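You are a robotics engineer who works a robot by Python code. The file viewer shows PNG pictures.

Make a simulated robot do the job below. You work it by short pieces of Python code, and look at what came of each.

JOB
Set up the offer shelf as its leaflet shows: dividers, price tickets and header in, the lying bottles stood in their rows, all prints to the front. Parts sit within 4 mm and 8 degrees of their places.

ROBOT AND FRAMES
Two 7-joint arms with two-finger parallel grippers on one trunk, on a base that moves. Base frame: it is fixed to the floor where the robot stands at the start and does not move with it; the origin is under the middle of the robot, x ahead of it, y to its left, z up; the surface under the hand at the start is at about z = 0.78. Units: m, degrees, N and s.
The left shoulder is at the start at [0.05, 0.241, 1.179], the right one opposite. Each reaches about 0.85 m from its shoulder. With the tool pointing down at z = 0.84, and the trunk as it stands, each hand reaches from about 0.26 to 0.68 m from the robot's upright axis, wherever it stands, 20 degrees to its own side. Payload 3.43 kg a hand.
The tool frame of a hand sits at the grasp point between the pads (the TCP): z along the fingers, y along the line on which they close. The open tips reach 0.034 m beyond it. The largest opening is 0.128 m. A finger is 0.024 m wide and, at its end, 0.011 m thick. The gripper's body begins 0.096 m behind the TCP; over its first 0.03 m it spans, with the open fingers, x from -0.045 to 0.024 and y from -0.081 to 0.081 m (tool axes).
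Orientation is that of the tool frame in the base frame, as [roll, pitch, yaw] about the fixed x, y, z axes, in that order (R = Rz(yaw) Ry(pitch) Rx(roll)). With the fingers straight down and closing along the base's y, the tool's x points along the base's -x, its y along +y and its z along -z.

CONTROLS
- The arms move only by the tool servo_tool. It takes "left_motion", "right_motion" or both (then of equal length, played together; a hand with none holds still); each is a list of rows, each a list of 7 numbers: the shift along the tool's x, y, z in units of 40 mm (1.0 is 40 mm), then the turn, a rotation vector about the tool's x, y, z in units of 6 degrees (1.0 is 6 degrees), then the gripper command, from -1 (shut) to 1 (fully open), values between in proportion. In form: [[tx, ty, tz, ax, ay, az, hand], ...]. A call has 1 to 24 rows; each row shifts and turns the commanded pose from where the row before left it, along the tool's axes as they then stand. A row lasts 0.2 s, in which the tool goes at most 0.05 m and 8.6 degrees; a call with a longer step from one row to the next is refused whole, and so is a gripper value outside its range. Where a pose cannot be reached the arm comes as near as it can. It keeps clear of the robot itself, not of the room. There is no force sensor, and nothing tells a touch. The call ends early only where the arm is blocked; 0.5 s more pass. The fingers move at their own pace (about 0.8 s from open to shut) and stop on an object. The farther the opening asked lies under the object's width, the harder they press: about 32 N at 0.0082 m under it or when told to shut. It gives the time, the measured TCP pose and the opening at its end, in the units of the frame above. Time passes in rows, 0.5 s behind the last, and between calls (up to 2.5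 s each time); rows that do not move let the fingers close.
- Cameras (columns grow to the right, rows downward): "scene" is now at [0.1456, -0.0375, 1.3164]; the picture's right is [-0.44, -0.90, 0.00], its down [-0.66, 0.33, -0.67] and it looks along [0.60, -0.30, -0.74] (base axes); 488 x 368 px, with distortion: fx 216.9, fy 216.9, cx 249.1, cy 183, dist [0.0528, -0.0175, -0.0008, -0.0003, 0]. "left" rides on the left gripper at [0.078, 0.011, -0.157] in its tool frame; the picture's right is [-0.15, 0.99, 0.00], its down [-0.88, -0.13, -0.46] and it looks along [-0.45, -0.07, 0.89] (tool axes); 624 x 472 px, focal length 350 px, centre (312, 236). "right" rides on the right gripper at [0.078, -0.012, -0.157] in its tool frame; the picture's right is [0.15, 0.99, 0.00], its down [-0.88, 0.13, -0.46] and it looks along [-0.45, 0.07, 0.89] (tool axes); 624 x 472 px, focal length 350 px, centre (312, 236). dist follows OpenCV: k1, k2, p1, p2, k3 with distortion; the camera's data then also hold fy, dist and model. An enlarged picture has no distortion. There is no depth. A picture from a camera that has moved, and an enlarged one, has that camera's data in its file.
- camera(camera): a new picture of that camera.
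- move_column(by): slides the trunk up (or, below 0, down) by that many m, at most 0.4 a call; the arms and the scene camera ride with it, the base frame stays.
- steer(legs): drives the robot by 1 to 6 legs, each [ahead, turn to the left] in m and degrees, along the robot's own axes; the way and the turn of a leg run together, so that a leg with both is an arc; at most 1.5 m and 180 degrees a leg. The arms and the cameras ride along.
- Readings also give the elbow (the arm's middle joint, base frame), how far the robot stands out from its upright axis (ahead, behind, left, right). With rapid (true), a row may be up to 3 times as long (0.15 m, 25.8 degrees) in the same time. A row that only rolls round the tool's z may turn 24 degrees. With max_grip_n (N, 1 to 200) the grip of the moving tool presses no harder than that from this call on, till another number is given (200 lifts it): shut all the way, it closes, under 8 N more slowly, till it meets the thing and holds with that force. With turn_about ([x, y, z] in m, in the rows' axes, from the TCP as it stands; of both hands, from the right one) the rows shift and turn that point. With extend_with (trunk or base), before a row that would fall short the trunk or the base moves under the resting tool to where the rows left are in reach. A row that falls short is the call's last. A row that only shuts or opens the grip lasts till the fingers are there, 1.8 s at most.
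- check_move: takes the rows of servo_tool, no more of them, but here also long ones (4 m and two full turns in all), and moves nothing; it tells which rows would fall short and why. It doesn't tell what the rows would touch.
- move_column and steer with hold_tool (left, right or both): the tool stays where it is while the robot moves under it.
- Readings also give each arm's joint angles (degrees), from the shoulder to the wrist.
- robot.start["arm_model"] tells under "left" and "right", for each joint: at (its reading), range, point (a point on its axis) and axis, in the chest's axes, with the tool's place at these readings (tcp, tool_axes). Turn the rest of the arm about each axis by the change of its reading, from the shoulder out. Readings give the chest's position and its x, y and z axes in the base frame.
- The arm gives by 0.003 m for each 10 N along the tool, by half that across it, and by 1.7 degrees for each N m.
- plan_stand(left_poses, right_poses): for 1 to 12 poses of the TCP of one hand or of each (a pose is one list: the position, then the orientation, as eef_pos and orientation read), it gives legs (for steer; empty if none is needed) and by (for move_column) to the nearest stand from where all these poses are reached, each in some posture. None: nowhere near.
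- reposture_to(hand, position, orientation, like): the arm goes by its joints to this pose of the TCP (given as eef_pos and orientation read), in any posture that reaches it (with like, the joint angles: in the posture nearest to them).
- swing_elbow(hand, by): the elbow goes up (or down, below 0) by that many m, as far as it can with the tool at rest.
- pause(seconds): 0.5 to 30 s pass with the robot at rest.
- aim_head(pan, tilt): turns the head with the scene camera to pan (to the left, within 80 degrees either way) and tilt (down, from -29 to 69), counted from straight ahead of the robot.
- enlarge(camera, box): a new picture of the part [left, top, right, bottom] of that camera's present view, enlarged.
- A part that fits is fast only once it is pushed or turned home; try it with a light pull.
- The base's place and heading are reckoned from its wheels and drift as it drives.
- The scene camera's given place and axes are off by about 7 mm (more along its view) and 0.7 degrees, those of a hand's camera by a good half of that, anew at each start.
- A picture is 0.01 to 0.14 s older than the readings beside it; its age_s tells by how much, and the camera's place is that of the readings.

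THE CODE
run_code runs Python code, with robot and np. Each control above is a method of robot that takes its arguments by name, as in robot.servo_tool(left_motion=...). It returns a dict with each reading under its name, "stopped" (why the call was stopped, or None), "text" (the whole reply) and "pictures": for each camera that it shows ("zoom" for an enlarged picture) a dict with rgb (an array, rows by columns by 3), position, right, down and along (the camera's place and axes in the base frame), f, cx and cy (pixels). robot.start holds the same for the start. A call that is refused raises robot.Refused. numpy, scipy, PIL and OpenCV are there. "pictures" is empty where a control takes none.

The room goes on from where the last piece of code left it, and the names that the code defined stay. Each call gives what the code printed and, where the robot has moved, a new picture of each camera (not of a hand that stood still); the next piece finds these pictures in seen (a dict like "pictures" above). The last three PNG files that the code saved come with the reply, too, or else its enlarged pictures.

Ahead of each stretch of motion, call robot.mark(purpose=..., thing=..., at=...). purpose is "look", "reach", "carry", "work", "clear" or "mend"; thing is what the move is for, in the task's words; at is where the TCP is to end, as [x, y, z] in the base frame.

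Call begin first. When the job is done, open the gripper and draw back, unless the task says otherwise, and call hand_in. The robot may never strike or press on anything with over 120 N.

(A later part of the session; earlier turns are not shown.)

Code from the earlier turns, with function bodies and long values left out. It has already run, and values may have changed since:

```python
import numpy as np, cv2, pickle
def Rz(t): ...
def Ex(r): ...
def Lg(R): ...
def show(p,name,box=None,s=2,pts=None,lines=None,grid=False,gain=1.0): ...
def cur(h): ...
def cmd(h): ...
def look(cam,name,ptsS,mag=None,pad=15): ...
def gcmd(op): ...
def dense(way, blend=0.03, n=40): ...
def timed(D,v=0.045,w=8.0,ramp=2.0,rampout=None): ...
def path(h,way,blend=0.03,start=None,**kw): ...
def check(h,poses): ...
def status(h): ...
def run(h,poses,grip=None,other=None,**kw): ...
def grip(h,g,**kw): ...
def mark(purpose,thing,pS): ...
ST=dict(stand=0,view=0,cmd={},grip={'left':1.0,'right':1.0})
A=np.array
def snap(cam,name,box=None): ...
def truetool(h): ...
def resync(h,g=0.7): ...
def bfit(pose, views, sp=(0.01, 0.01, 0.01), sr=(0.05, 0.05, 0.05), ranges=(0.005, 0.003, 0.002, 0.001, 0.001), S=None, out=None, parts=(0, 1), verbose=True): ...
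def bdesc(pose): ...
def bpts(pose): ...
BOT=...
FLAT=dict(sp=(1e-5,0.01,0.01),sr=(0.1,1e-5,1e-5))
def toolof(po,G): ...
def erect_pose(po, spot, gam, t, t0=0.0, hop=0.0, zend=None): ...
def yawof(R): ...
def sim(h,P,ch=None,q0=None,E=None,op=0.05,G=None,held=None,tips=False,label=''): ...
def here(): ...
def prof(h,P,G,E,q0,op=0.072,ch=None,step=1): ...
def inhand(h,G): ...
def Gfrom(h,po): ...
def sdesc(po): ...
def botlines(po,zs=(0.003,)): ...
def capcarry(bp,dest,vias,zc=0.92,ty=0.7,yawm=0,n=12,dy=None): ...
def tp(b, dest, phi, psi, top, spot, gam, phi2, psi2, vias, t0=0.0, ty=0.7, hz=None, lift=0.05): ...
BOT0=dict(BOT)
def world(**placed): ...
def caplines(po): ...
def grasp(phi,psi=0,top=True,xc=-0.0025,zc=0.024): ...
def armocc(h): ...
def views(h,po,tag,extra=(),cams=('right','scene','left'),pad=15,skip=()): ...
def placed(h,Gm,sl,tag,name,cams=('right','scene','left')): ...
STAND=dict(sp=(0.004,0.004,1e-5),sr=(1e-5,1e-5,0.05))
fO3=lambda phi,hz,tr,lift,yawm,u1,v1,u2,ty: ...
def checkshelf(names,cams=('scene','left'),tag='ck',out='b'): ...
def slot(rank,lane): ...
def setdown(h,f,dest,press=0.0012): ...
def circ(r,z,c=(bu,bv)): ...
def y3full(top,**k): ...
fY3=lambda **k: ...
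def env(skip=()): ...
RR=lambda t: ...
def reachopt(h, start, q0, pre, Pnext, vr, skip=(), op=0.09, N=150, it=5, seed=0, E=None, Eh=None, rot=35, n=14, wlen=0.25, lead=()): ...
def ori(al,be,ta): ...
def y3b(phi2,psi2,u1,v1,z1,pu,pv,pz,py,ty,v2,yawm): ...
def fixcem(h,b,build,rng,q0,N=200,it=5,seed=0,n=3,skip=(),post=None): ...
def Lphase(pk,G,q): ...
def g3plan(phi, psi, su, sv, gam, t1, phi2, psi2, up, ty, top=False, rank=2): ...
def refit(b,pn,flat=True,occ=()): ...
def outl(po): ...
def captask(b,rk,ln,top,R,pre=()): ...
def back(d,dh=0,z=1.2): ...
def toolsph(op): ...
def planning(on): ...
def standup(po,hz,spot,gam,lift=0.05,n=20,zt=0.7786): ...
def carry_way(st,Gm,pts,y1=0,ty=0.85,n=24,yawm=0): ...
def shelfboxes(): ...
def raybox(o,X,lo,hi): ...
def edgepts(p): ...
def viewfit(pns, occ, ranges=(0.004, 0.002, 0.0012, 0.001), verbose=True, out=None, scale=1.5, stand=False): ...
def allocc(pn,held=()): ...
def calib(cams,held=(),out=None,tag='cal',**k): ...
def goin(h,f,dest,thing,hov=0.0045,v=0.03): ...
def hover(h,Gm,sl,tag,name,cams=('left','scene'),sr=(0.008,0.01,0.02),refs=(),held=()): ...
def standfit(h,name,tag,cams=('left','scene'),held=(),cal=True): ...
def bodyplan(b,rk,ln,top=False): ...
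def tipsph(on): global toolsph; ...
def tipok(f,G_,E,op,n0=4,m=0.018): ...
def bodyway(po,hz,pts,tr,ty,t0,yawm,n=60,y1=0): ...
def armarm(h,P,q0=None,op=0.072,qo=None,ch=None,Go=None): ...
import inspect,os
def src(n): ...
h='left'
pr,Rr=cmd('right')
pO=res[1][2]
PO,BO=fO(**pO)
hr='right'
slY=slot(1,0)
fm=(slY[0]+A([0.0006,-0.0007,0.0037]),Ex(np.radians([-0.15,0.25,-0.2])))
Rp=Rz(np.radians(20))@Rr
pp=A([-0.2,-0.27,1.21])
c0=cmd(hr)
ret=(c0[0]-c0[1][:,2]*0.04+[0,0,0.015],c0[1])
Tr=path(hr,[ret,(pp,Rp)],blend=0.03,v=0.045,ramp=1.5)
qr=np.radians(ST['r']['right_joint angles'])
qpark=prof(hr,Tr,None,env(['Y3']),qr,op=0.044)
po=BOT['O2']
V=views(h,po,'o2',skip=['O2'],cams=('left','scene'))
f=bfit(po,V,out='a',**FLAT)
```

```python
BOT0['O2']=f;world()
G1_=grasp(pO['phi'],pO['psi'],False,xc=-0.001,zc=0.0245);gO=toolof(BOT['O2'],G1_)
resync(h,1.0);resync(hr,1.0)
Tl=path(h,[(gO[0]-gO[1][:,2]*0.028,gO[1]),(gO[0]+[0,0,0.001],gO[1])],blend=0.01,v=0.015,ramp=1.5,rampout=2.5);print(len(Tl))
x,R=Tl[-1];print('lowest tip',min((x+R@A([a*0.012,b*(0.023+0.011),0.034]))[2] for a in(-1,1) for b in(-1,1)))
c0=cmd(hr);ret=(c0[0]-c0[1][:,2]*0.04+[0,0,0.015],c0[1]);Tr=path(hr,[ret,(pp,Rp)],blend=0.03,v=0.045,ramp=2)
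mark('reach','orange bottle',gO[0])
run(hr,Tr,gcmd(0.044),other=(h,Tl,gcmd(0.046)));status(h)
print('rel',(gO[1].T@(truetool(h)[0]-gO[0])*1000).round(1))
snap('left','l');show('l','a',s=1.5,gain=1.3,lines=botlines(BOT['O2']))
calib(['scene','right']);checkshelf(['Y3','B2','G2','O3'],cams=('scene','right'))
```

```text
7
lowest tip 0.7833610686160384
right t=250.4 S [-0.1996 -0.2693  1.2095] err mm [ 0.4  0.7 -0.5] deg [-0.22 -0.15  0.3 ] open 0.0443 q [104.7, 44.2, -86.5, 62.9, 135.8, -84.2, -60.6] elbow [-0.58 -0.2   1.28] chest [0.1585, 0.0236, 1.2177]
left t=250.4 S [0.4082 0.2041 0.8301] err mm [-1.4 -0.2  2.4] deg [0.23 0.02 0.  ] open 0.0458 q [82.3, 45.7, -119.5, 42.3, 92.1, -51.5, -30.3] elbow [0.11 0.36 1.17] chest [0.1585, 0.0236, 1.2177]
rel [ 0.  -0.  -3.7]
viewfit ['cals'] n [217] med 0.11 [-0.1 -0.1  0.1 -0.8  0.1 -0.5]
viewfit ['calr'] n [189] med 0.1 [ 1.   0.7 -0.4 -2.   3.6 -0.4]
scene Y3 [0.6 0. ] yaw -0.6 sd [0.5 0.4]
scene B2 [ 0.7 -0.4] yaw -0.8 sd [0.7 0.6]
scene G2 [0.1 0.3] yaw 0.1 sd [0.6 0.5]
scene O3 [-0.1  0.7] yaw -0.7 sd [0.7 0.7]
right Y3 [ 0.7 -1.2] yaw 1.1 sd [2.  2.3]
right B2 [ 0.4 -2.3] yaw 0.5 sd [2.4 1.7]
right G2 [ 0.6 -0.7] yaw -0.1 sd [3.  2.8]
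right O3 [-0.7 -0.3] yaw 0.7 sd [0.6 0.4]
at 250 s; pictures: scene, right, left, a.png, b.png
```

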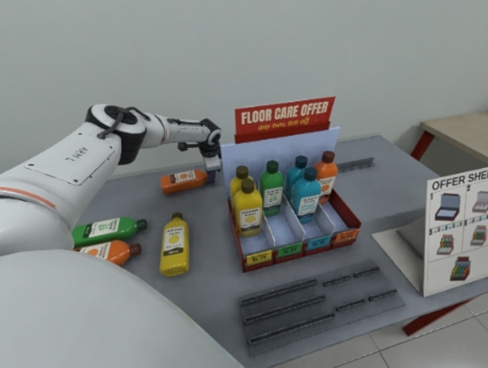

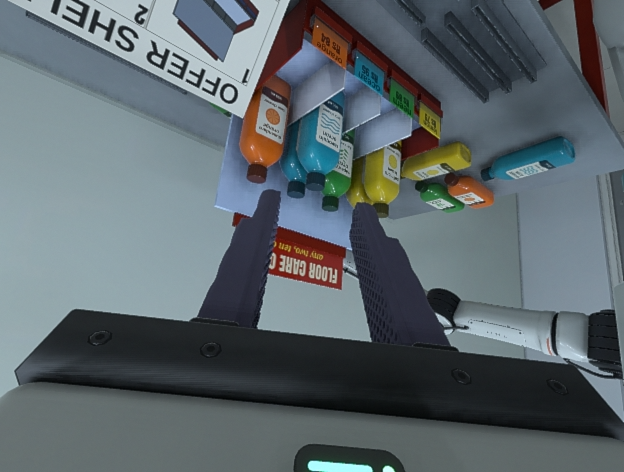

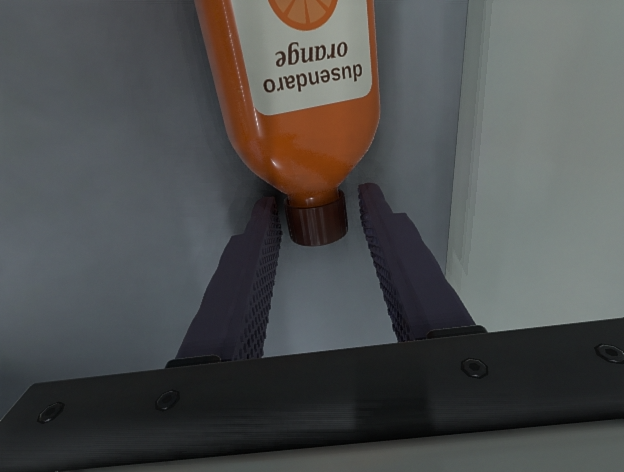

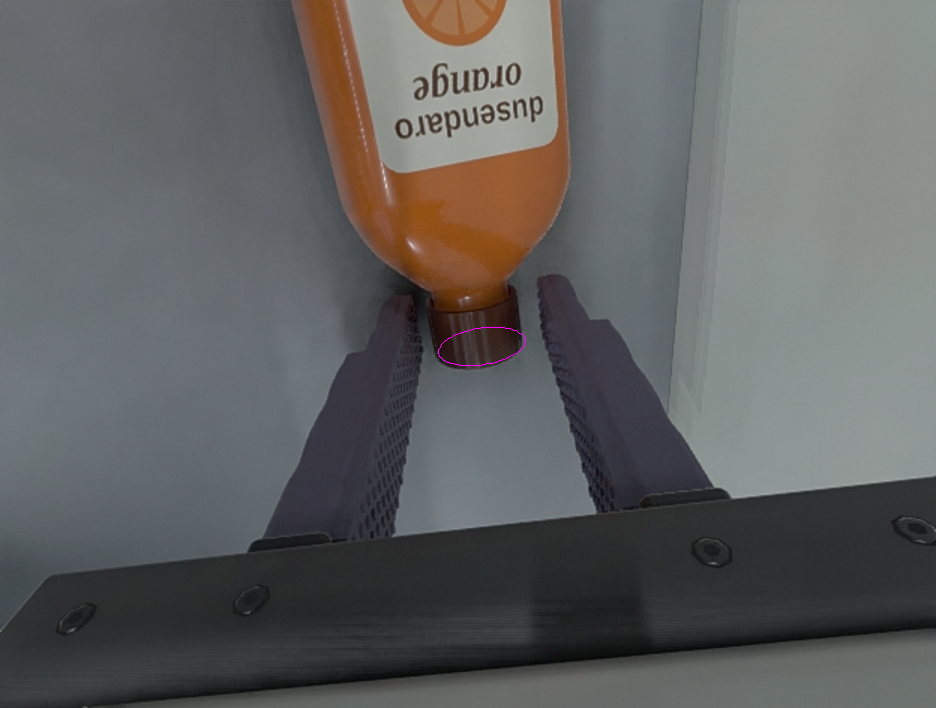

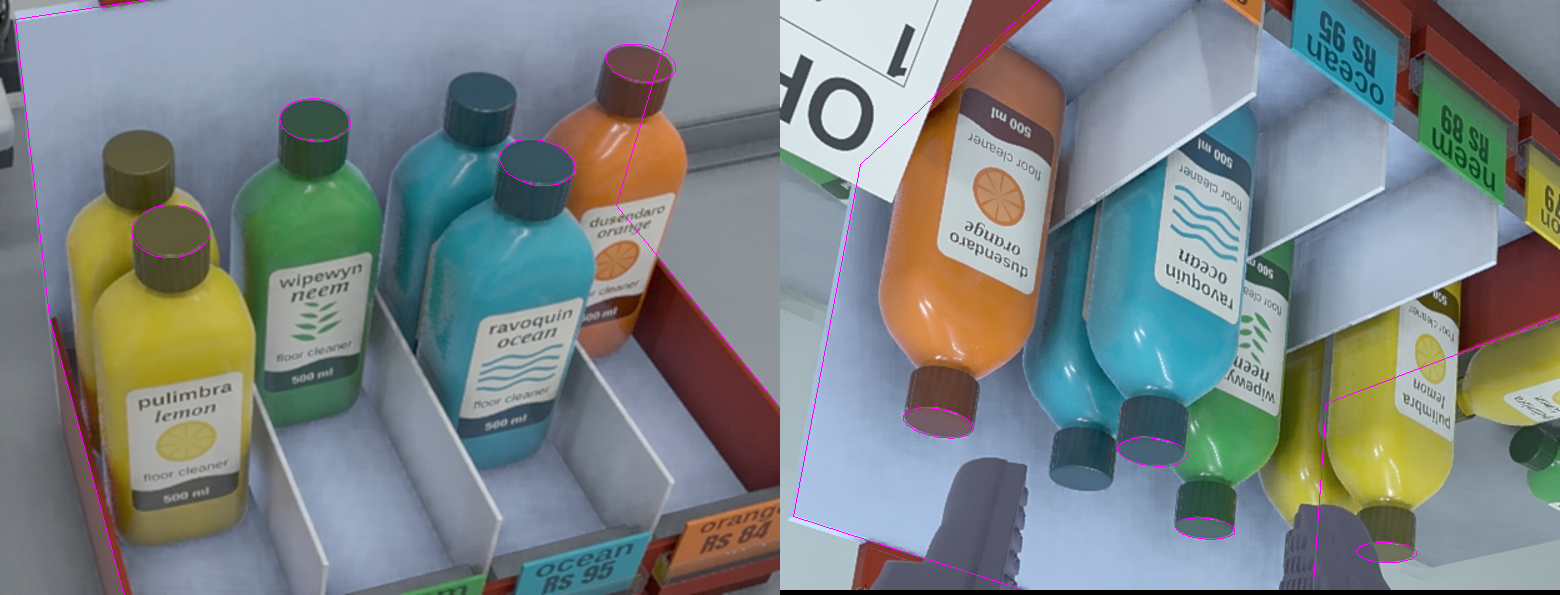

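```python
po=BOT['O2'];V=views(h,po,'o2b',skip=['O2'],cams=('left',))
f=bfit(po,V,out='a',ranges=(0.003,0.002,0.001,0.001),**FLAT);print(bdesc(f))
g2=toolof(f,G1_);x,R=truetool(h);d=g2[0]+[0,0,0.0005]-x;print('to go',(R.T@d*1000).round(1))
resync(h,1.0);pc,Rc=cmd(h);tg=(pc+d,Rc)
run(h,[tg,tg],[gcmd(0.046),-1]);grip(h,-1)
V=views(h,f,'o2c',skip=['O2'],cams=('left',))
f=bfit(f,V,out='b',ranges=(0.003,0.002,0.001,0.001),**FLAT);print(bdesc(f))
Gm=Gfrom(h,f);print((G1_[1].T@(Gm[0]-G1_[0])*1000).round(1),np.degrees(Lg(G1_[1].T@Gm[1])).round(1))
```

```text
fit n 71 med mm 0.2 d mm [-0.  -1.5  1.4] deg [-0.09 -0.   -0.  ]
bottom [0.4032 0.3903 0.8039] capend [0.4178 0.1943 0.8039] az -85.7 elev -0.00
to go [-1.5 -1.   2.7]
left t=251.6 S [0.4102 0.2032 0.8262] err mm [ 1.9  0.4 -1. ] deg [ 0.02 -0.2  -0.01] open 0.0324 q [81.6, 45.1, -119.2, 41.4, 92.3, -51.3, -30.5] elbow [0.11 0.36 1.18] chest [0.1585, 0.0237, 1.2177]
left t=251.9 S [0.4102 0.2032 0.8262] err mm [ 1.9  0.4 -1. ] deg [ 0.02 -0.2  -0.01] open 0.0324 q [81.7, 45.1, -119.2, 41.4, 92.3, -51.3, -30.5] elbow [0.11 0.36 1.18] chest [0.1585, 0.0236, 1.2177]
fit n 59 med mm 0.21 d mm [-0.   2.3 -0.7] deg [-0.09 -0.   -0.  ]
bottom [0.4053 0.3911 0.8039] capend [0.4202 0.1952 0.8039] az -85.6 elev -0.00
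[-0.4 -0.6  0.3] [-0.2  0.1  0.3]
at 252 s; pictures: scene, left, a.png, b.png
```

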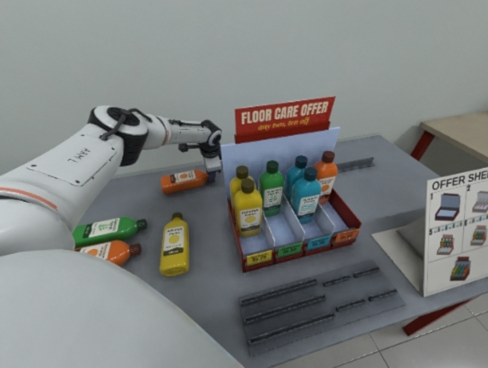

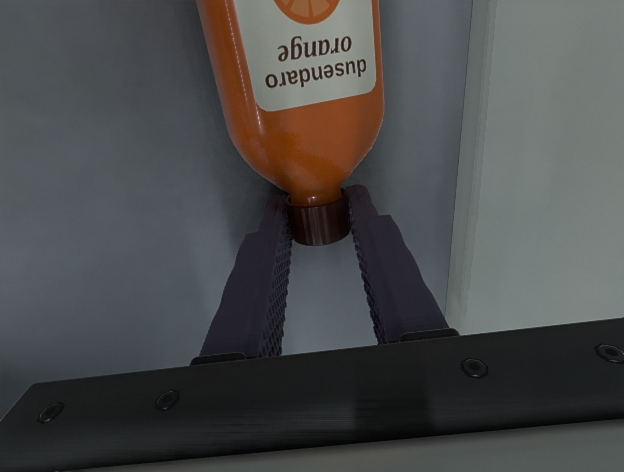

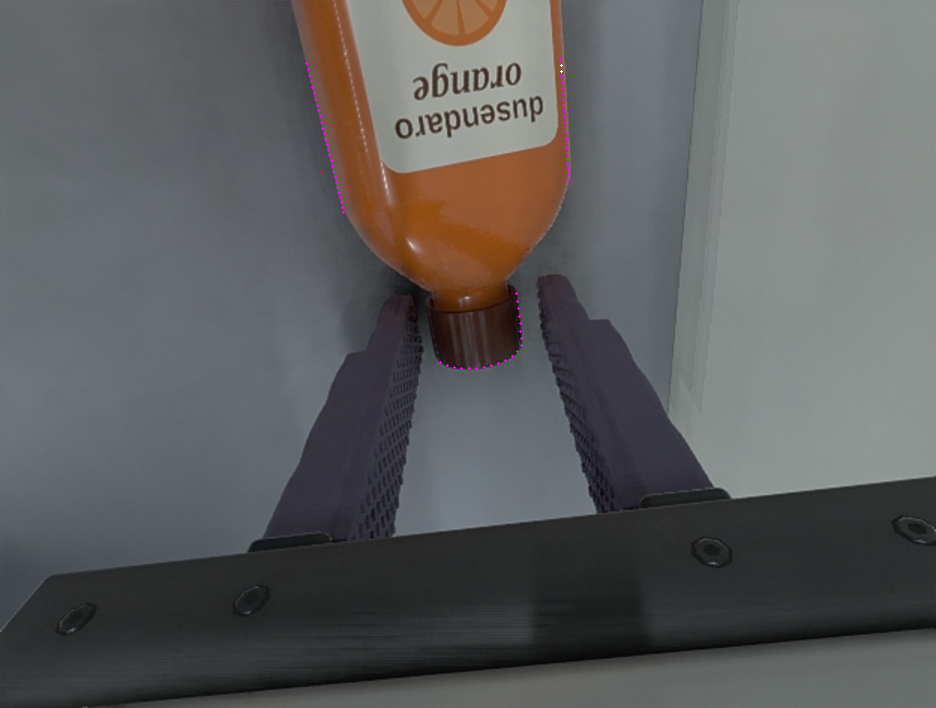

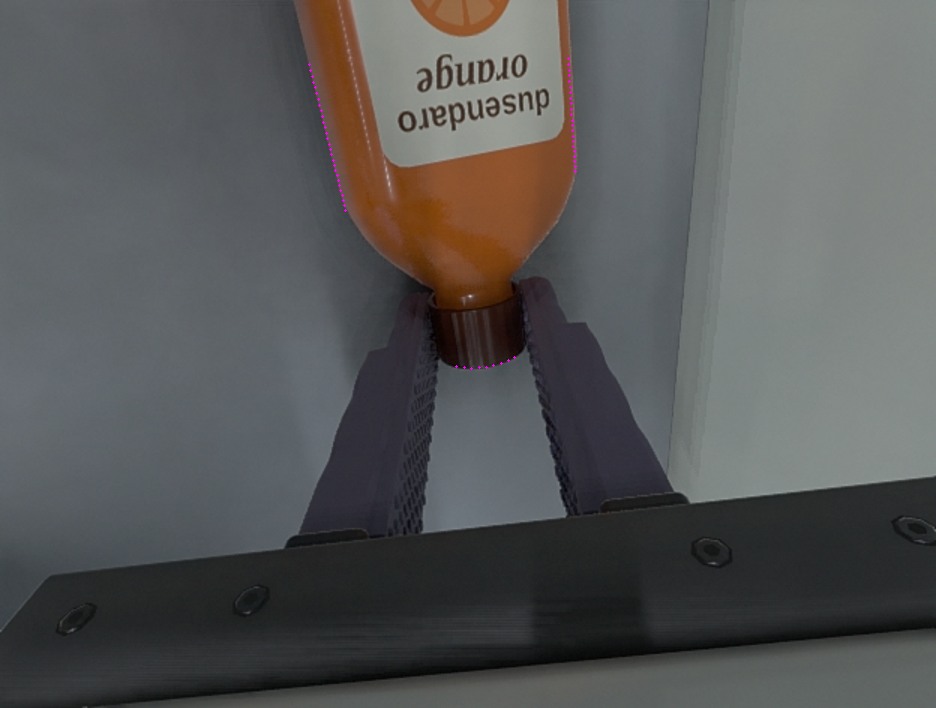

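```python
s=open('lib7.py').read();i=s.find('def erect_pose');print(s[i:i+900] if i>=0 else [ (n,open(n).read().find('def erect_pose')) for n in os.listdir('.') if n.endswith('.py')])
BOT0['O2']=f;world();planning(True)
q0=np.radians(ST['r']['left_joint angles'])
dO=slot(1,3)
def fO2(su,sv,gam,phi2,psi2,up,ty,t0):
    P,B=tp('O2',dO,pO['phi'],pO['psi'],False,(su,sv),gam,phi2,psi2,[(0.2,0.28),(dO[0][0]-up,0.21),(dO[0][0]-up*0.9,dO[0][1])],t0,ty);return P[1:],B[1:]
R2=dict(su=(0.32,0.41),sv=(0.29,0.39),gam=(20,85),phi2=(5,35),psi2=(-45,10),up=(0.085,0.12),ty=(0.5,1.0),t0=(0,0.25))
rr=fixcem(h,'O2',fO2,R2,q0,n=5,it=6);planning(False)
```

```text
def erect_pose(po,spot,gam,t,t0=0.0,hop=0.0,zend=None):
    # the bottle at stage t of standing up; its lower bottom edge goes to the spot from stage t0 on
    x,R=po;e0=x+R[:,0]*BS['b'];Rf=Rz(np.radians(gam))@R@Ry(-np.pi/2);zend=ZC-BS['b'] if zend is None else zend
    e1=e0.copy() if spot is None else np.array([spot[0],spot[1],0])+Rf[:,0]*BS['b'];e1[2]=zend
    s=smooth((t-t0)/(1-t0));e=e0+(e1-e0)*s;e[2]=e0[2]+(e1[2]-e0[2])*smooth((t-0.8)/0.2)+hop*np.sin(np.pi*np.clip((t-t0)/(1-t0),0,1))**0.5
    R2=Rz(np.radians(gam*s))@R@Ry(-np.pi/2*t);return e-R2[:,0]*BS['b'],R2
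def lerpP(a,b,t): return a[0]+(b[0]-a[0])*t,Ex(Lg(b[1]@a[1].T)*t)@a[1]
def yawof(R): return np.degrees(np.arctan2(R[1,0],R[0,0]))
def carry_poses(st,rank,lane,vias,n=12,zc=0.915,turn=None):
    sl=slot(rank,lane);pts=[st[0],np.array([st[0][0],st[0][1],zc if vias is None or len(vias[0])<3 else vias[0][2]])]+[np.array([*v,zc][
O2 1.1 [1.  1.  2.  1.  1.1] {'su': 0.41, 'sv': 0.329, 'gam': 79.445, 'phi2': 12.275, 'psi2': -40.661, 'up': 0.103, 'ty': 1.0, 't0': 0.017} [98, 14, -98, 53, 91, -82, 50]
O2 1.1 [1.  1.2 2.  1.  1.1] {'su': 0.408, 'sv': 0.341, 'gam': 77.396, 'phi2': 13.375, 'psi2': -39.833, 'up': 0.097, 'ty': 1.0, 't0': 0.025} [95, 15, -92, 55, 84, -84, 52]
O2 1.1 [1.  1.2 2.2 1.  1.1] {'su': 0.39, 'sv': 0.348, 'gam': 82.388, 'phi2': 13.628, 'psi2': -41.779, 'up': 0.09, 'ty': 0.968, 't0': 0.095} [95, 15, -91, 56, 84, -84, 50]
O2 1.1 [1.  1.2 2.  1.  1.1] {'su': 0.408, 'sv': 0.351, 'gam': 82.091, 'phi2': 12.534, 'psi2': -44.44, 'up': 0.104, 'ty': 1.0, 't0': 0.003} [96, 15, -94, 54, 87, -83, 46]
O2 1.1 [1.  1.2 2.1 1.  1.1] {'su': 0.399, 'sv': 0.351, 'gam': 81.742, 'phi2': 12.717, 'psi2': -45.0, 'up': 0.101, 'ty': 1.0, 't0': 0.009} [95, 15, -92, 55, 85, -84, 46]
at 252 s; pictures: none, as the robot has not moved
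```

```python
pO2=dict(su=0.40,sv=0.348,gam=80.,phi2=13.,psi2=-41.,up=0.098,ty=1.0,t0=0.06)
po=BOT['O2'];resync(h,1.0)
Be=[erect_pose(po,(pO2['su'],pO2['sv']),pO2['gam'],t,pO2['t0'],0) for t in np.linspace(0,1,41)]
Pe=[toolof(b,Gm) for b in Be];T=timed(dense([cmd(h)]+Pe[1:],0,n=3),v=0.03,w=7.5,ramp=2,rampout=3)
prof(h,T,Gm,env(['O2']),q0,op=0.032,step=2);print(len(T),check(h,T));print(sdesc(Be[-1]))
```

```text
0 [0.41  0.205 0.832] hand  12 tip    table  held   0 table  tilt 88 arm  51 jm 28 [83, 47, -119, 45, 92, -50, -29]
2 [0.416 0.219 0.87 ] hand  49 tip    table  held   2 table  tilt 76 arm  77 jm 30 [88, 60, -117, 58, 91, -44, -26]
4 [0.439 0.238 0.902] hand  72 tip    wall   held   3 table  tilt 65 arm 114 jm 32 [90, 67, -115, 61, 92, -38, -20]
6 [0.459 0.26  0.924] hand  51 tip    wall   held   4 table  tilt 55 arm 135 jm 31 [92, 72, -116, 65, 84, -32, -4]
8 [0.47  0.283 0.942] hand  39 tip    wall   held   4 table  tilt 47 arm 143 jm 30 [94, 76, -117, 71, 65, -29, 25]
10 [0.471 0.306 0.955] hand  38 tip    wall   held   4 table  tilt 39 arm 142 jm 32 [92, 80, -115, 79, 38, -34, 58]
12 [0.462 0.325 0.965] hand  50 tip    wall   held   3 table  tilt 30 arm 131 jm 33 [88, 82, -114, 86, 19, -46, 85]
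14 [0.441 0.336 0.971] hand  73 tip    wall   held   2 table  tilt 21 arm  95 jm 33 [85, 80, -114, 92, 8, -62, 104]
16 [0.409 0.34  0.972] hand  73 cam    Y1     held  -0 table  tilt 10 arm  62 jm 31 [80, 75, -116, 95, 1, -82, 120]
18 [0.381 0.341 0.968] hand  40 cam    Y1     held  -2 table  tilt  1 arm  56 jm 20 [75, 70, -117, 96, -4, -95, 130]
err 9.276559744475512e-06
20 every row is in reach
bottom [0.4    0.348  0.7789] rot(u,v,z) deg [ 0.    0.   -5.65]
at 252 s; pictures: scene
```

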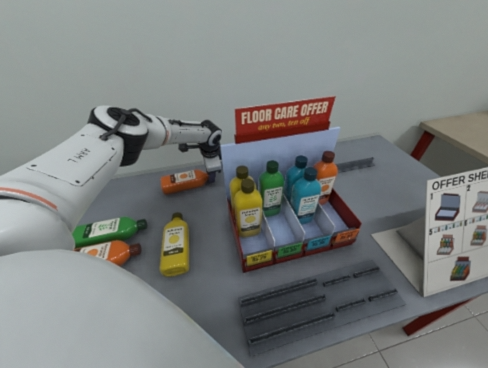

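```python
pO2.update(su=0.389,gam=82.)
Be=[erect_pose(po,(pO2['su'],pO2['sv']),pO2['gam'],t,pO2['t0'],0) for t in np.linspace(0,1,41)]
Pe=[toolof(b,Gm) for b in Be];T=timed(dense([cmd(h)]+Pe[1:],0,n=3),v=0.03,w=7.5,ramp=2,rampout=3)
sim(h,T[2:],E=env(['O2']),op=0.032,tips=True);print(len(T),check(h,T))
mark('carry','orange bottle',T[-1][0])
run(h,T,-1)
po=inhand(h,Gm);print(sdesc(po));BOT['O2']=po
calib(['scene'])
V=views(h,po,'o2d',skip=['O2'],cams=('left','scene'))
f=bfit(po,V,sp=(0.003,0.003,0.002),sr=(0.03,0.03,0.04),out='a');print(sdesc(f))
```

```text
n 18 err 0.0000 q [75, 68, -119, 97, -3, -99, 132] {'arm': (0.0493, ('wrist', 'Y2', 17)), 'hand': (0.0354, ('cam', 'Y1', 17)), 'self': (0.286, 17), 'jm': (15.6026, (6, 17)), 'ext': (0.0576, 0)}
20 every row is in reach
left t=256.2 S [0.3652 0.3393 0.9711] err mm [-1.  -0.7  4.4] deg [ 0.39 -0.13  0.26] open 0.0324 q [73.2, 68.3, -116.3, 96.4, -3.5, -99.5, 130.9] elbow [0.11 0.49 1.17] chest [0.1584, 0.024, 1.2189]
bottom [0.3884 0.3487 0.7834] rot(u,v,z) deg [ 0.4  -0.11 -3.39]
viewfit ['cals'] n [261] med 0.13 [-0.2  0.   0.1 -0.9  0.4 -0.7]
fit n 65 med mm 0.07 d mm [-0.3  0.  -1.1] deg [ 0.46 -0.66  0.09]
bottom [0.3892 0.3494 0.7823] rot(u,v,z) deg [ 0.84 -0.78 -3.3 ]
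at 256 s; pictures: scene, left, a.png
```

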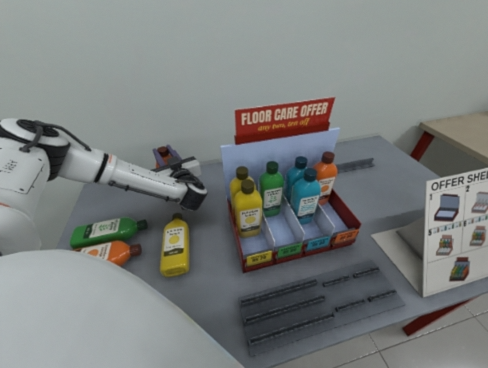

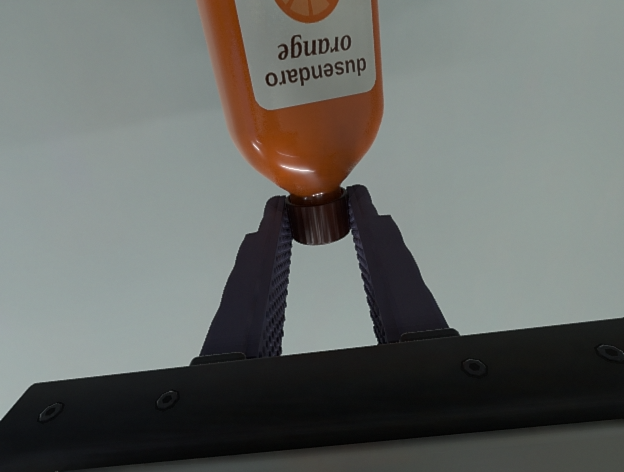

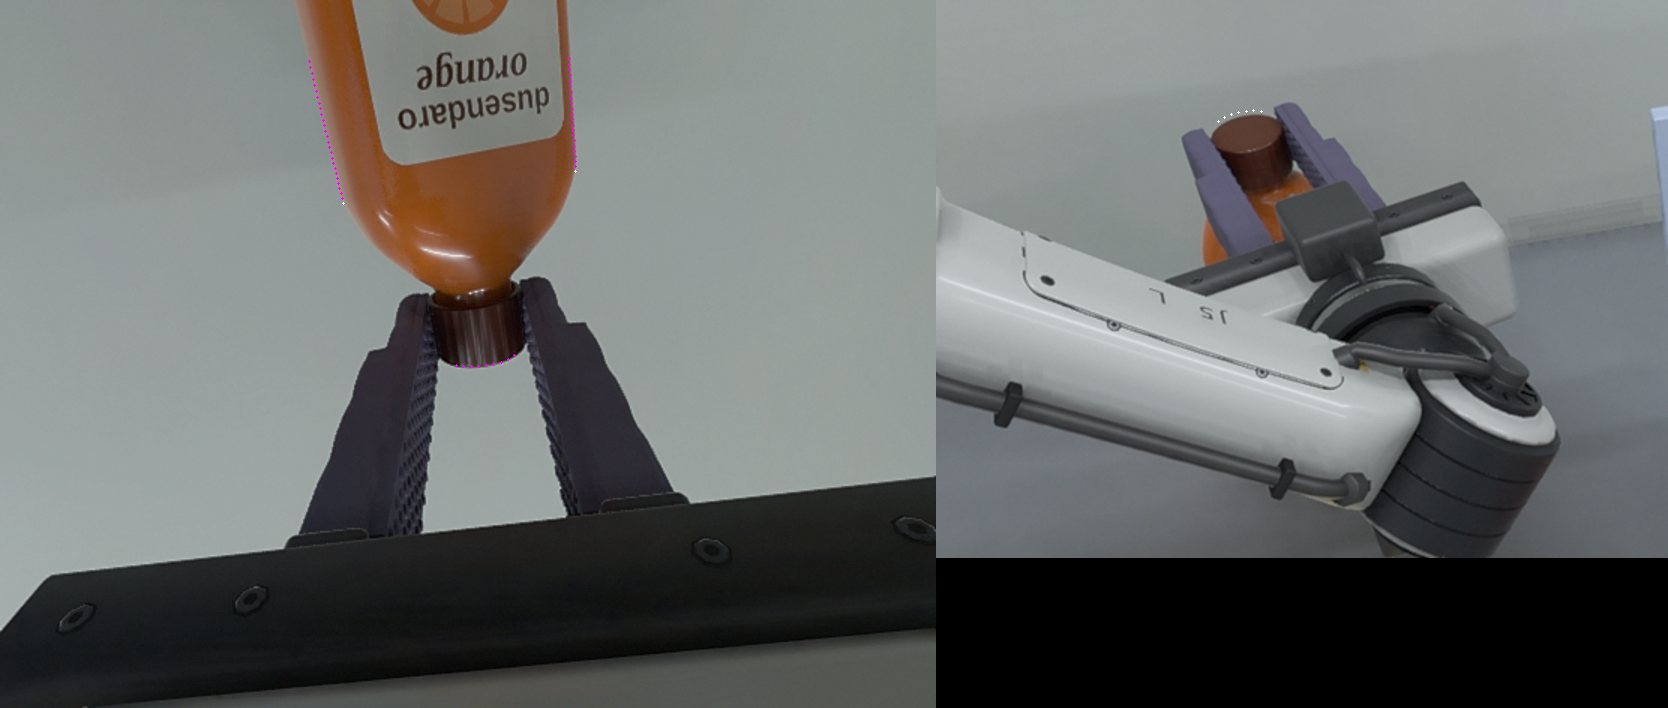

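```python
x0=cur(h)[0];resync(h,1.0);pc,Rc=cmd(h)
Rd=Rz(np.radians(yawof(f[1])))@f[1].T;cap=f[0]+f[1][:,2]*0.186;Rd=Ex(Lg(Rd)*0.7)
tg=(cap+Rd@(pc-cap)-[0,0,0.002],Rd@Rc)
run(h,[tg],-1);print('moved',((cur(h)[0]-x0)*1000).round(1))
po=inhand(h,Gm);print(sdesc(po))
look('scene','s',bpts(po),pad=5);show('s','a',s=2,gain=1.3,lines=botlines(po))
```

```text
left t=256.7 S [0.3657 0.3403 0.9699] err mm [0.5 0.9 0.5] deg [ 0.17 -0.18  0.11] open 0.0324 q [73.2, 68.5, -116.1, 96.4, -3.2, -99.3, 131.0] elbow [0.11 0.49 1.17] chest [0.1585, 0.0243, 1.2189]
moved [ 0.5  0.9 -1.2]
bottom [0.3876 0.3483 0.782 ] rot(u,v,z) deg [-0.01  0.26 -3.29]
at 257 s; pictures: scene, left, a.png
```

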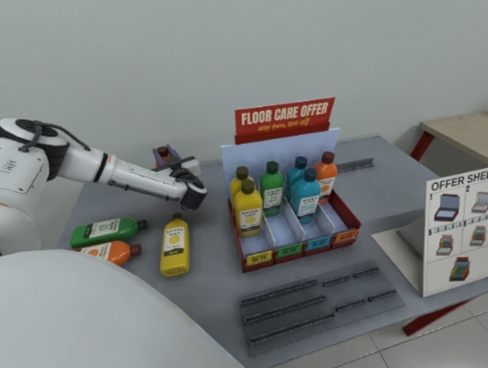

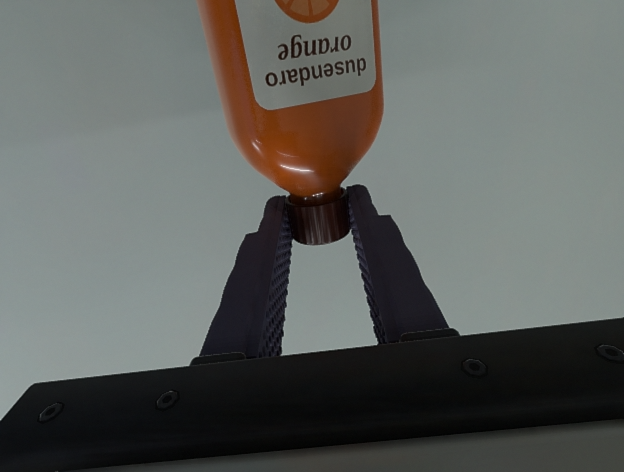

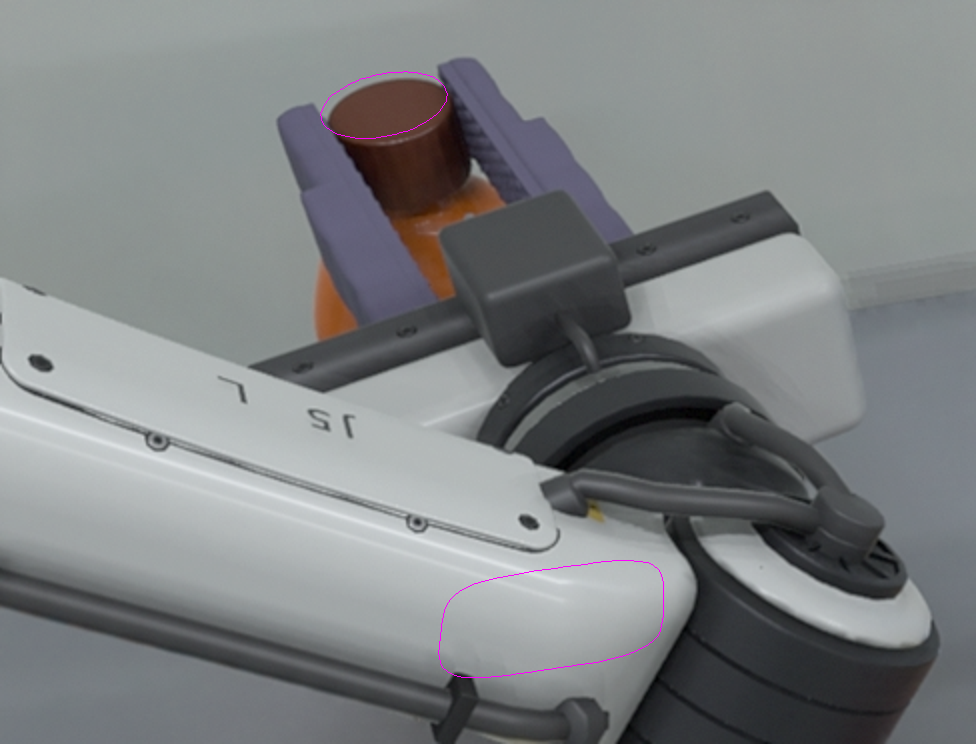

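```python
stO=(A([po[0][0],po[0][1]-0.0005,0.7786]),Rz(np.radians(yawof(po[1]))));BOT0['O2']=stO;world();planning(True)
q0=np.radians(ST['r']['left_joint angles'])
def fO3(phi2,psi2,up,ty,u1,v1,yawm):
    P=[toolof(stO,grasp(pO['phi']+(phi2-pO['phi'])*t,pO['psi']+(psi2-pO['psi'])*t,False)) for t in np.linspace(0,1,6)];B=[None]*6;G2=grasp(phi2,psi2,False)
    for c in capcarry(stO,dO,[(u1,v1),(dO[0][0]-up,0.21),(dO[0][0]-up*0.9,dO[0][1])],ty=ty,yawm=yawm,n=16): P.append(toolof(c,G2));B.append(c)
    P.append(toolof(dO,G2));B.append(None);return P,B
R3=dict(phi2=(5,40),psi2=(-45,25),up=(0.085,0.125),ty=(0.5,1.0),u1=(0.12,0.25),v1=(0.26,0.34),yawm=(-30,30))
rr=fixcem(h,'O2',fO3,R3,q0,n=5,it=6);planning(False)
P3,B3_=fO3(**rr[0][2]);qe=prof(h,P3[:6],None,env(['O2']),q0,op=0.058);prof(h,P3[6:],grasp(rr[0][2]['phi2'],rr[0][2]['psi2'],False),env(['O2']),qe,op=0.032)
```

```text
O2 1.15 [1.  1.2 2.7 1.4 1.1] {'phi2': 12.47, 'psi2': -40.419, 'up': 0.09, 'ty': 0.84, 'u1': 0.129, 'v1': 0.264, 'yawm': -29.85} [95, 14, -93, 53, 86, -84, 50]
O2 1.14 [1.  1.2 2.6 1.1 1.1] {'phi2': 11.796, 'psi2': -32.023, 'up': 0.09, 'ty': 0.838, 'u1': 0.121, 'v1': 0.262, 'yawm': -30.0} [97, 12, -96, 50, 88, -85, 58]
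O2 1.14 [1.  1.2 2.5 1.2 1.1] {'phi2': 12.418, 'psi2': -31.134, 'up': 0.087, 'ty': 0.825, 'u1': 0.12, 'v1': 0.26, 'yawm': -26.301} [97, 12, -95, 51, 87, -84, 59]
O2 1.13 [1.  1.2 2.5 1.2 1.1] {'phi2': 12.336, 'psi2': -32.471, 'up': 0.089, 'ty': 0.832, 'u1': 0.121, 'v1': 0.266, 'yawm': -26.175} [96, 12, -95, 51, 87, -84, 58]
O2 1.13 [1.  1.2 2.4 1.1 1.1] {'phi2': 11.582, 'psi2': -32.312, 'up': 0.094, 'ty': 0.77, 'u1': 0.133, 'v1': 0.266, 'yawm': -30.0} [97, 12, -96, 50, 88, -85, 57]
0 [0.365 0.34  0.967] hand  36 cam    Y1     arm  49 jm 15 [73, 68, -116, 97, -4, -100, 132]
1 [0.365 0.346 0.974] hand  80 body   panel  arm 107 jm 31 [81, 85, -116, 109, -2, -78, 120]
2 [0.369 0.35  0.979] hand 111 body   panel  arm 163 jm 33 [87, 97, -110, 111, 17, -54, 94]
3 [0.374 0.353 0.984] hand 135 tip    wall   arm 193 jm 43 [87, 100, -99, 101, 56, -46, 50]
4 [0.38  0.352 0.987] hand 129 tip    wall   arm 206 jm 54 [89, 93, -93, 85, 84, -59, 14]
5 [0.386 0.35  0.988] hand  99 body   wall   arm 147 jm 38 [91, 80, -91, 63, 92, -77, -9]
err 0.0002709212552375759
0 [0.386 0.35  1.045] hand  93 body   wall   held  54 table  tilt  0 arm 142 jm 28 [98, 78, -88, 60, 90, -87, -17]
1 [0.357 0.341 1.077] hand 118 body   wall   held  86 table  tilt  0 arm 165 jm 22 [101, 81, -86, 68, 90, -93, -18]
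2 [0.304 0.324 1.089] hand 146 finger panel  held  73 Y1c    tilt  0 arm 210 jm 20 [103, 86, -85, 83, 92, -95, -14]
3 [0.252 0.307 1.101] hand 111 tip    panel  held  69 Y1     tilt  0 arm 225 jm 17 [104, 89, -84, 95, 94, -98, -8]
4 [0.2   0.29  1.113] hand  94 tip    panel  held  72 Y1     tilt  0 arm 226 jm 15 [106, 90, -82, 106, 97, -100, -1]
5 [0.147 0.273 1.125] hand  97 tip    panel  held  65 tray   tilt  0 arm 233 jm 13 [107, 89, -81, 115, 101, -102, 8]
6 [0.096 0.252 1.13 ] hand 107 tip    panel  held  47 Y3     tilt  0 arm 234 jm 13 [109, 86, -79, 124, 104, -102, 19]
7 [0.044 0.228 1.13 ] hand 113 tip    Y3c    held  32 tray   tilt  0 arm 242 jm 13 [110, 80, -79, 131, 106, -100, 34]
8 [0.012 0.192 1.13 ] hand 104 tip    Y3c    held  23 tray   tilt  0 arm 248 jm 12 [110, 71, -79, 132, 106, -99, 47]
9 [0.014 0.136 1.13 ] hand  93 tip    Y3c    held  23 tray   tilt  0 arm 229 jm 18 [109, 59, -82, 124, 102, -97, 54]
10 [0.015 0.079 1.13 ] hand  96 tip    Y3c    held  23 tray   tilt  0 arm 203 jm 18 [108, 49, -84, 114, 98, -97, 60]
11 [0.016 0.022 1.13 ] hand 105 tip    B2c    held  23 tray   tilt  0 arm 183 jm 19 [107, 38, -86, 102, 95, -96, 65]
12 [ 0.017 -0.034  1.13 ] hand  92 tip    B2c    held  23 tray   tilt  0 arm 165 jm 19 [107, 28, -88, 88, 93, -96, 68]
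13 [ 0.019 -0.091  1.13 ] hand  94 tip    B2c    held  23 tray   tilt  0 arm 158 jm 20 [106, 17, -89, 72, 92, -95, 65]
14 [ 0.041 -0.126  1.128] hand  96 tip    B2c    held  21 B2     tilt  0 arm 163 jm 21 [105, 11, -90, 57, 90, -94, 57]
15 [ 0.098 -0.126  1.124] hand  72 tip    hdr    held  10 O3     tilt  0 arm 158 jm 22 [104, 11, -90, 46, 89, -93, 46]
16 [ 0.101 -0.126  1.029] hand  13 tip    O3c    held -64 tray   tilt  0 arm 111 jm 31 [96, 14, -93, 53, 86, -84, 50]
err 2.461631149863025e-05
at 257 s; pictures: none, as the robot has not moved
```

```python
phi2,psi2=12.,-34.
resync(h,1.0);pc,Rc=cmd(h);tg=(pc-[0,0,0.002],Rc)
run(h,[tg,tg],[-1,gcmd(0.058)])
V=views(h,stO,'o2e',skip=['O2'],cams=('left','scene'))
f=bfit(stO,V,out='a',**STAND);print(sdesc(f))
```

```text
left t=257.6 S [0.3665 0.3392 0.9648] err mm [ 0.8 -1.1 -3.1] deg [-0.33  0.44 -0.7 ] open 0.0586 q [72.8, 68.4, -116.1, 96.4, -3.1, -98.6, 131.6] elbow [0.1  0.49 1.17] chest [0.1585, 0.0241, 1.2187]
fit n 99 med mm 0.16 d mm [2.  0.7 0. ] deg [0.   0.   0.62]
bottom [0.3896 0.3484 0.7786] rot(u,v,z) deg [ 0.    0.   -2.67]
at 258 s; pictures: scene, left, a.png
```

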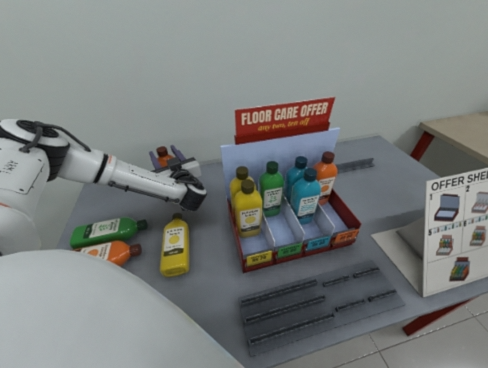

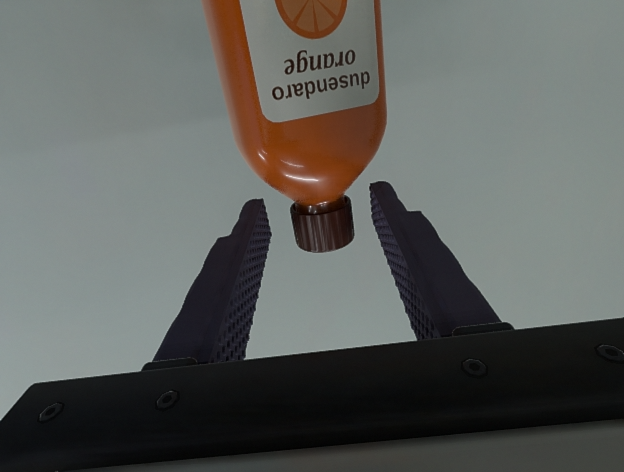

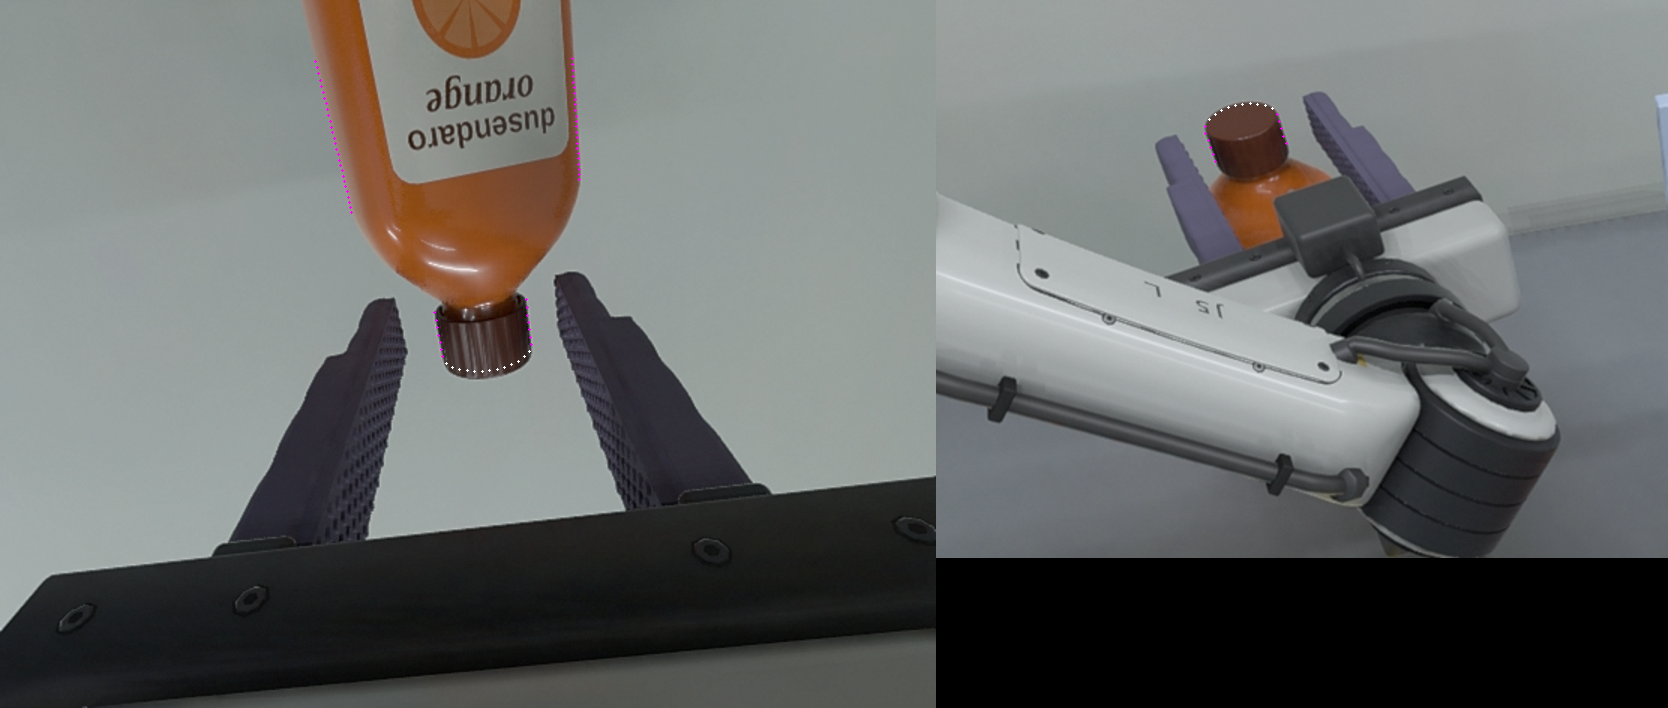

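```python
stO=f;BOT0['O2']=stO;world();resync(h,1.0)
G2_=grasp(phi2,psi2,False,xc=-0.001,zc=0.024)
Pg=[toolof(stO,grasp(pO['phi']+(phi2-pO['phi'])*t,pO['psi']+(psi2-pO['psi'])*t,False,xc=-0.001,zc=0.0245+0.008*np.sin(np.pi*t))) for t in np.linspace(0,1,21)]
Pg=[(p+[0,0,0.002*np.sin(np.pi*min(1,i/20*0.5+0.0))],R) for i,(p,R) in enumerate(Pg)]
T=timed(dense([cmd(h)]+Pg[2:],0,n=3),v=0.03,w=8,ramp=2,rampout=2.5);print(len(T),check(h,T));sim(h,T,E=env(['O2']),op=0.058)
mark('reach','orange bottle',T[-1][0])
run(h,T,gcmd(0.058))
calib(['scene'])
V=views(h,stO,'o2f',skip=['O2'],cams=('left','scene'))
for k in V:
    ff=bfit(stO,{k:V[k]},verbose=False,**STAND);print(k,sdesc(ff),len(bfit.T[0][2]))
f=bfit(stO,V,out='a',**STAND);print(sdesc(f))
```

```text
14 every row is in reach
 n 14 err 0.0000 q [93, 80, -93, 64, 91, -78, -1] {'arm': (0.0574, ('wrist', 'Y2', 0)), 'hand': (0.0408, ('cam', 'Y1', 0)), 'self': (0.2857, 1), 'jm': (18.155, (6, 0)), 'ext': (0.0728, 13)}
left t=260.9 S [0.3853 0.3495 0.9878] err mm [-1.1 -1.3 -2.7] deg [-0.16  0.12  0.33] open 0.0586 q [90.4, 80.0, -90.7, 64.6, 90.5, -77.6, -0.5] elbow [0.09 0.54 1.22] chest [0.1578, 0.023, 1.2209]
viewfit ['cals'] n [244] med 0.15 [-0.2  0.   0.1 -0.8  0.1 -0.7]
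o2fl bottom [0.3889 0.3466 0.7786] rot(u,v,z) deg [ 0.    0.   -3.66] 70
o2fs bottom [0.3889 0.3484 0.7786] rot(u,v,z) deg [ 0.    0.   -3.84] 79
fit n 150 med mm 0.42 d mm [-1.1 -0.4  0. ] deg [ 0.   -0.   -2.14]
bottom [0.3885 0.3481 0.7786] rot(u,v,z) deg [ 0.   -0.   -4.81]
at 261 s; pictures: scene, left, a.png
```

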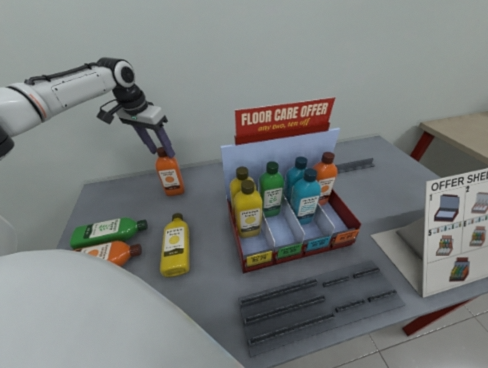

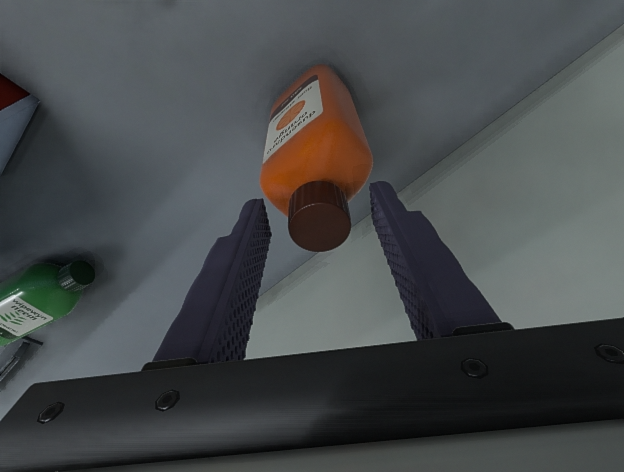

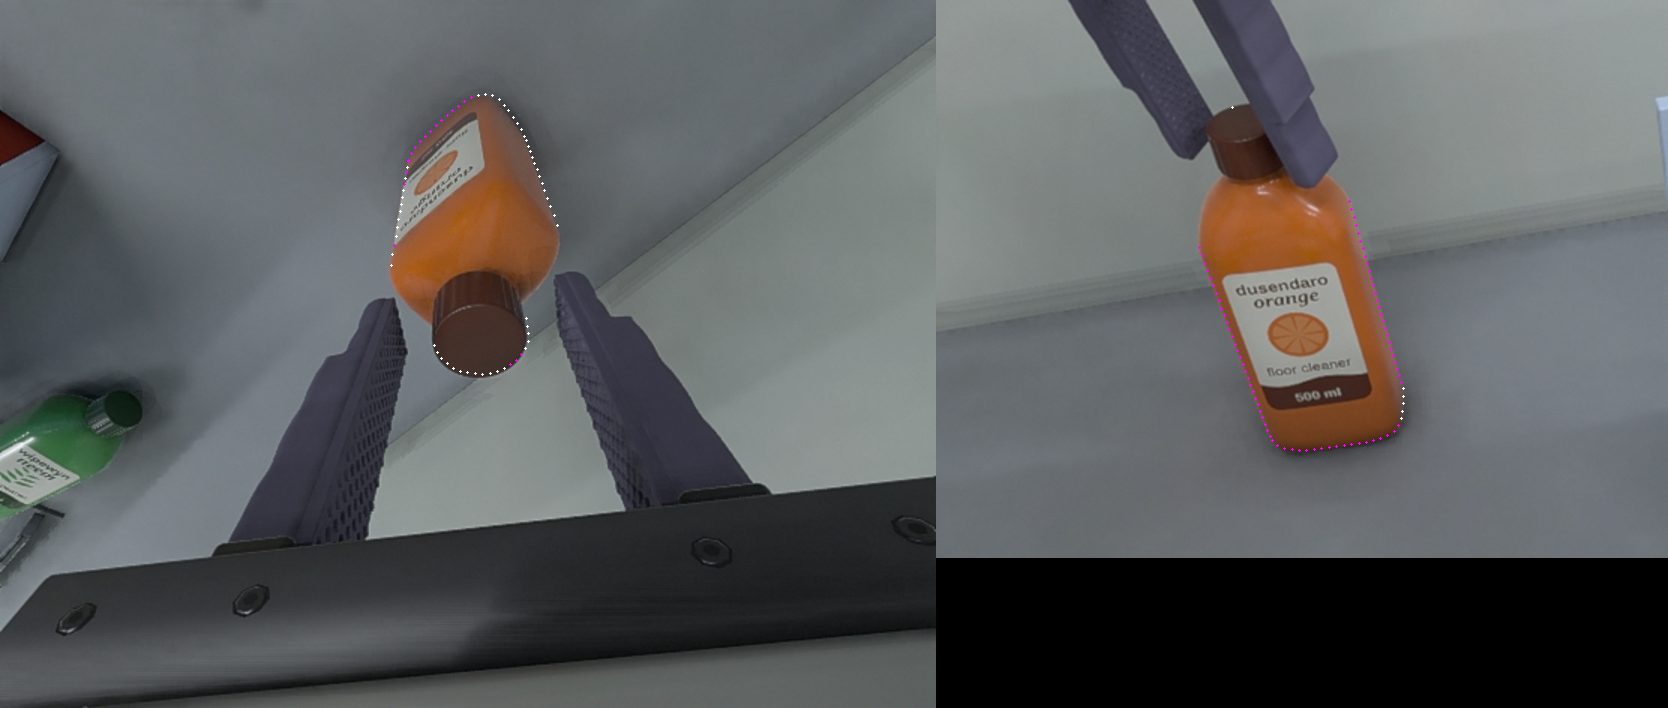

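```python
print(STAND,FLAT)
fl=bfit(stO,{'o2fl':V['o2fl']},sp=(0.004,0.004,0.004),sr=(0.004,0.004,0.04),out='a');print(sdesc(fl))
g2=toolof(fl,G2_);x,R=truetool(h);d=g2[0]-x;print('to go',(R.T@d*1000).round(1))
```

```text
{'sp': (0.004, 0.004, 1e-05), 'sr': (1e-05, 1e-05, 0.05)} {'sp': (1e-05, 0.01, 0.01), 'sr': (0.1, 1e-05, 1e-05)}
fit n 71 med mm 0.28 d mm [-0.8 -1.8  0.3] deg [-0.05 -0.01 -0.81]
bottom [0.3888 0.3466 0.7789] rot(u,v,z) deg [-0.05 -0.01 -3.47]
to go [-0.5 -0.1 -0.4]
at 261 s; pictures: a.png
```

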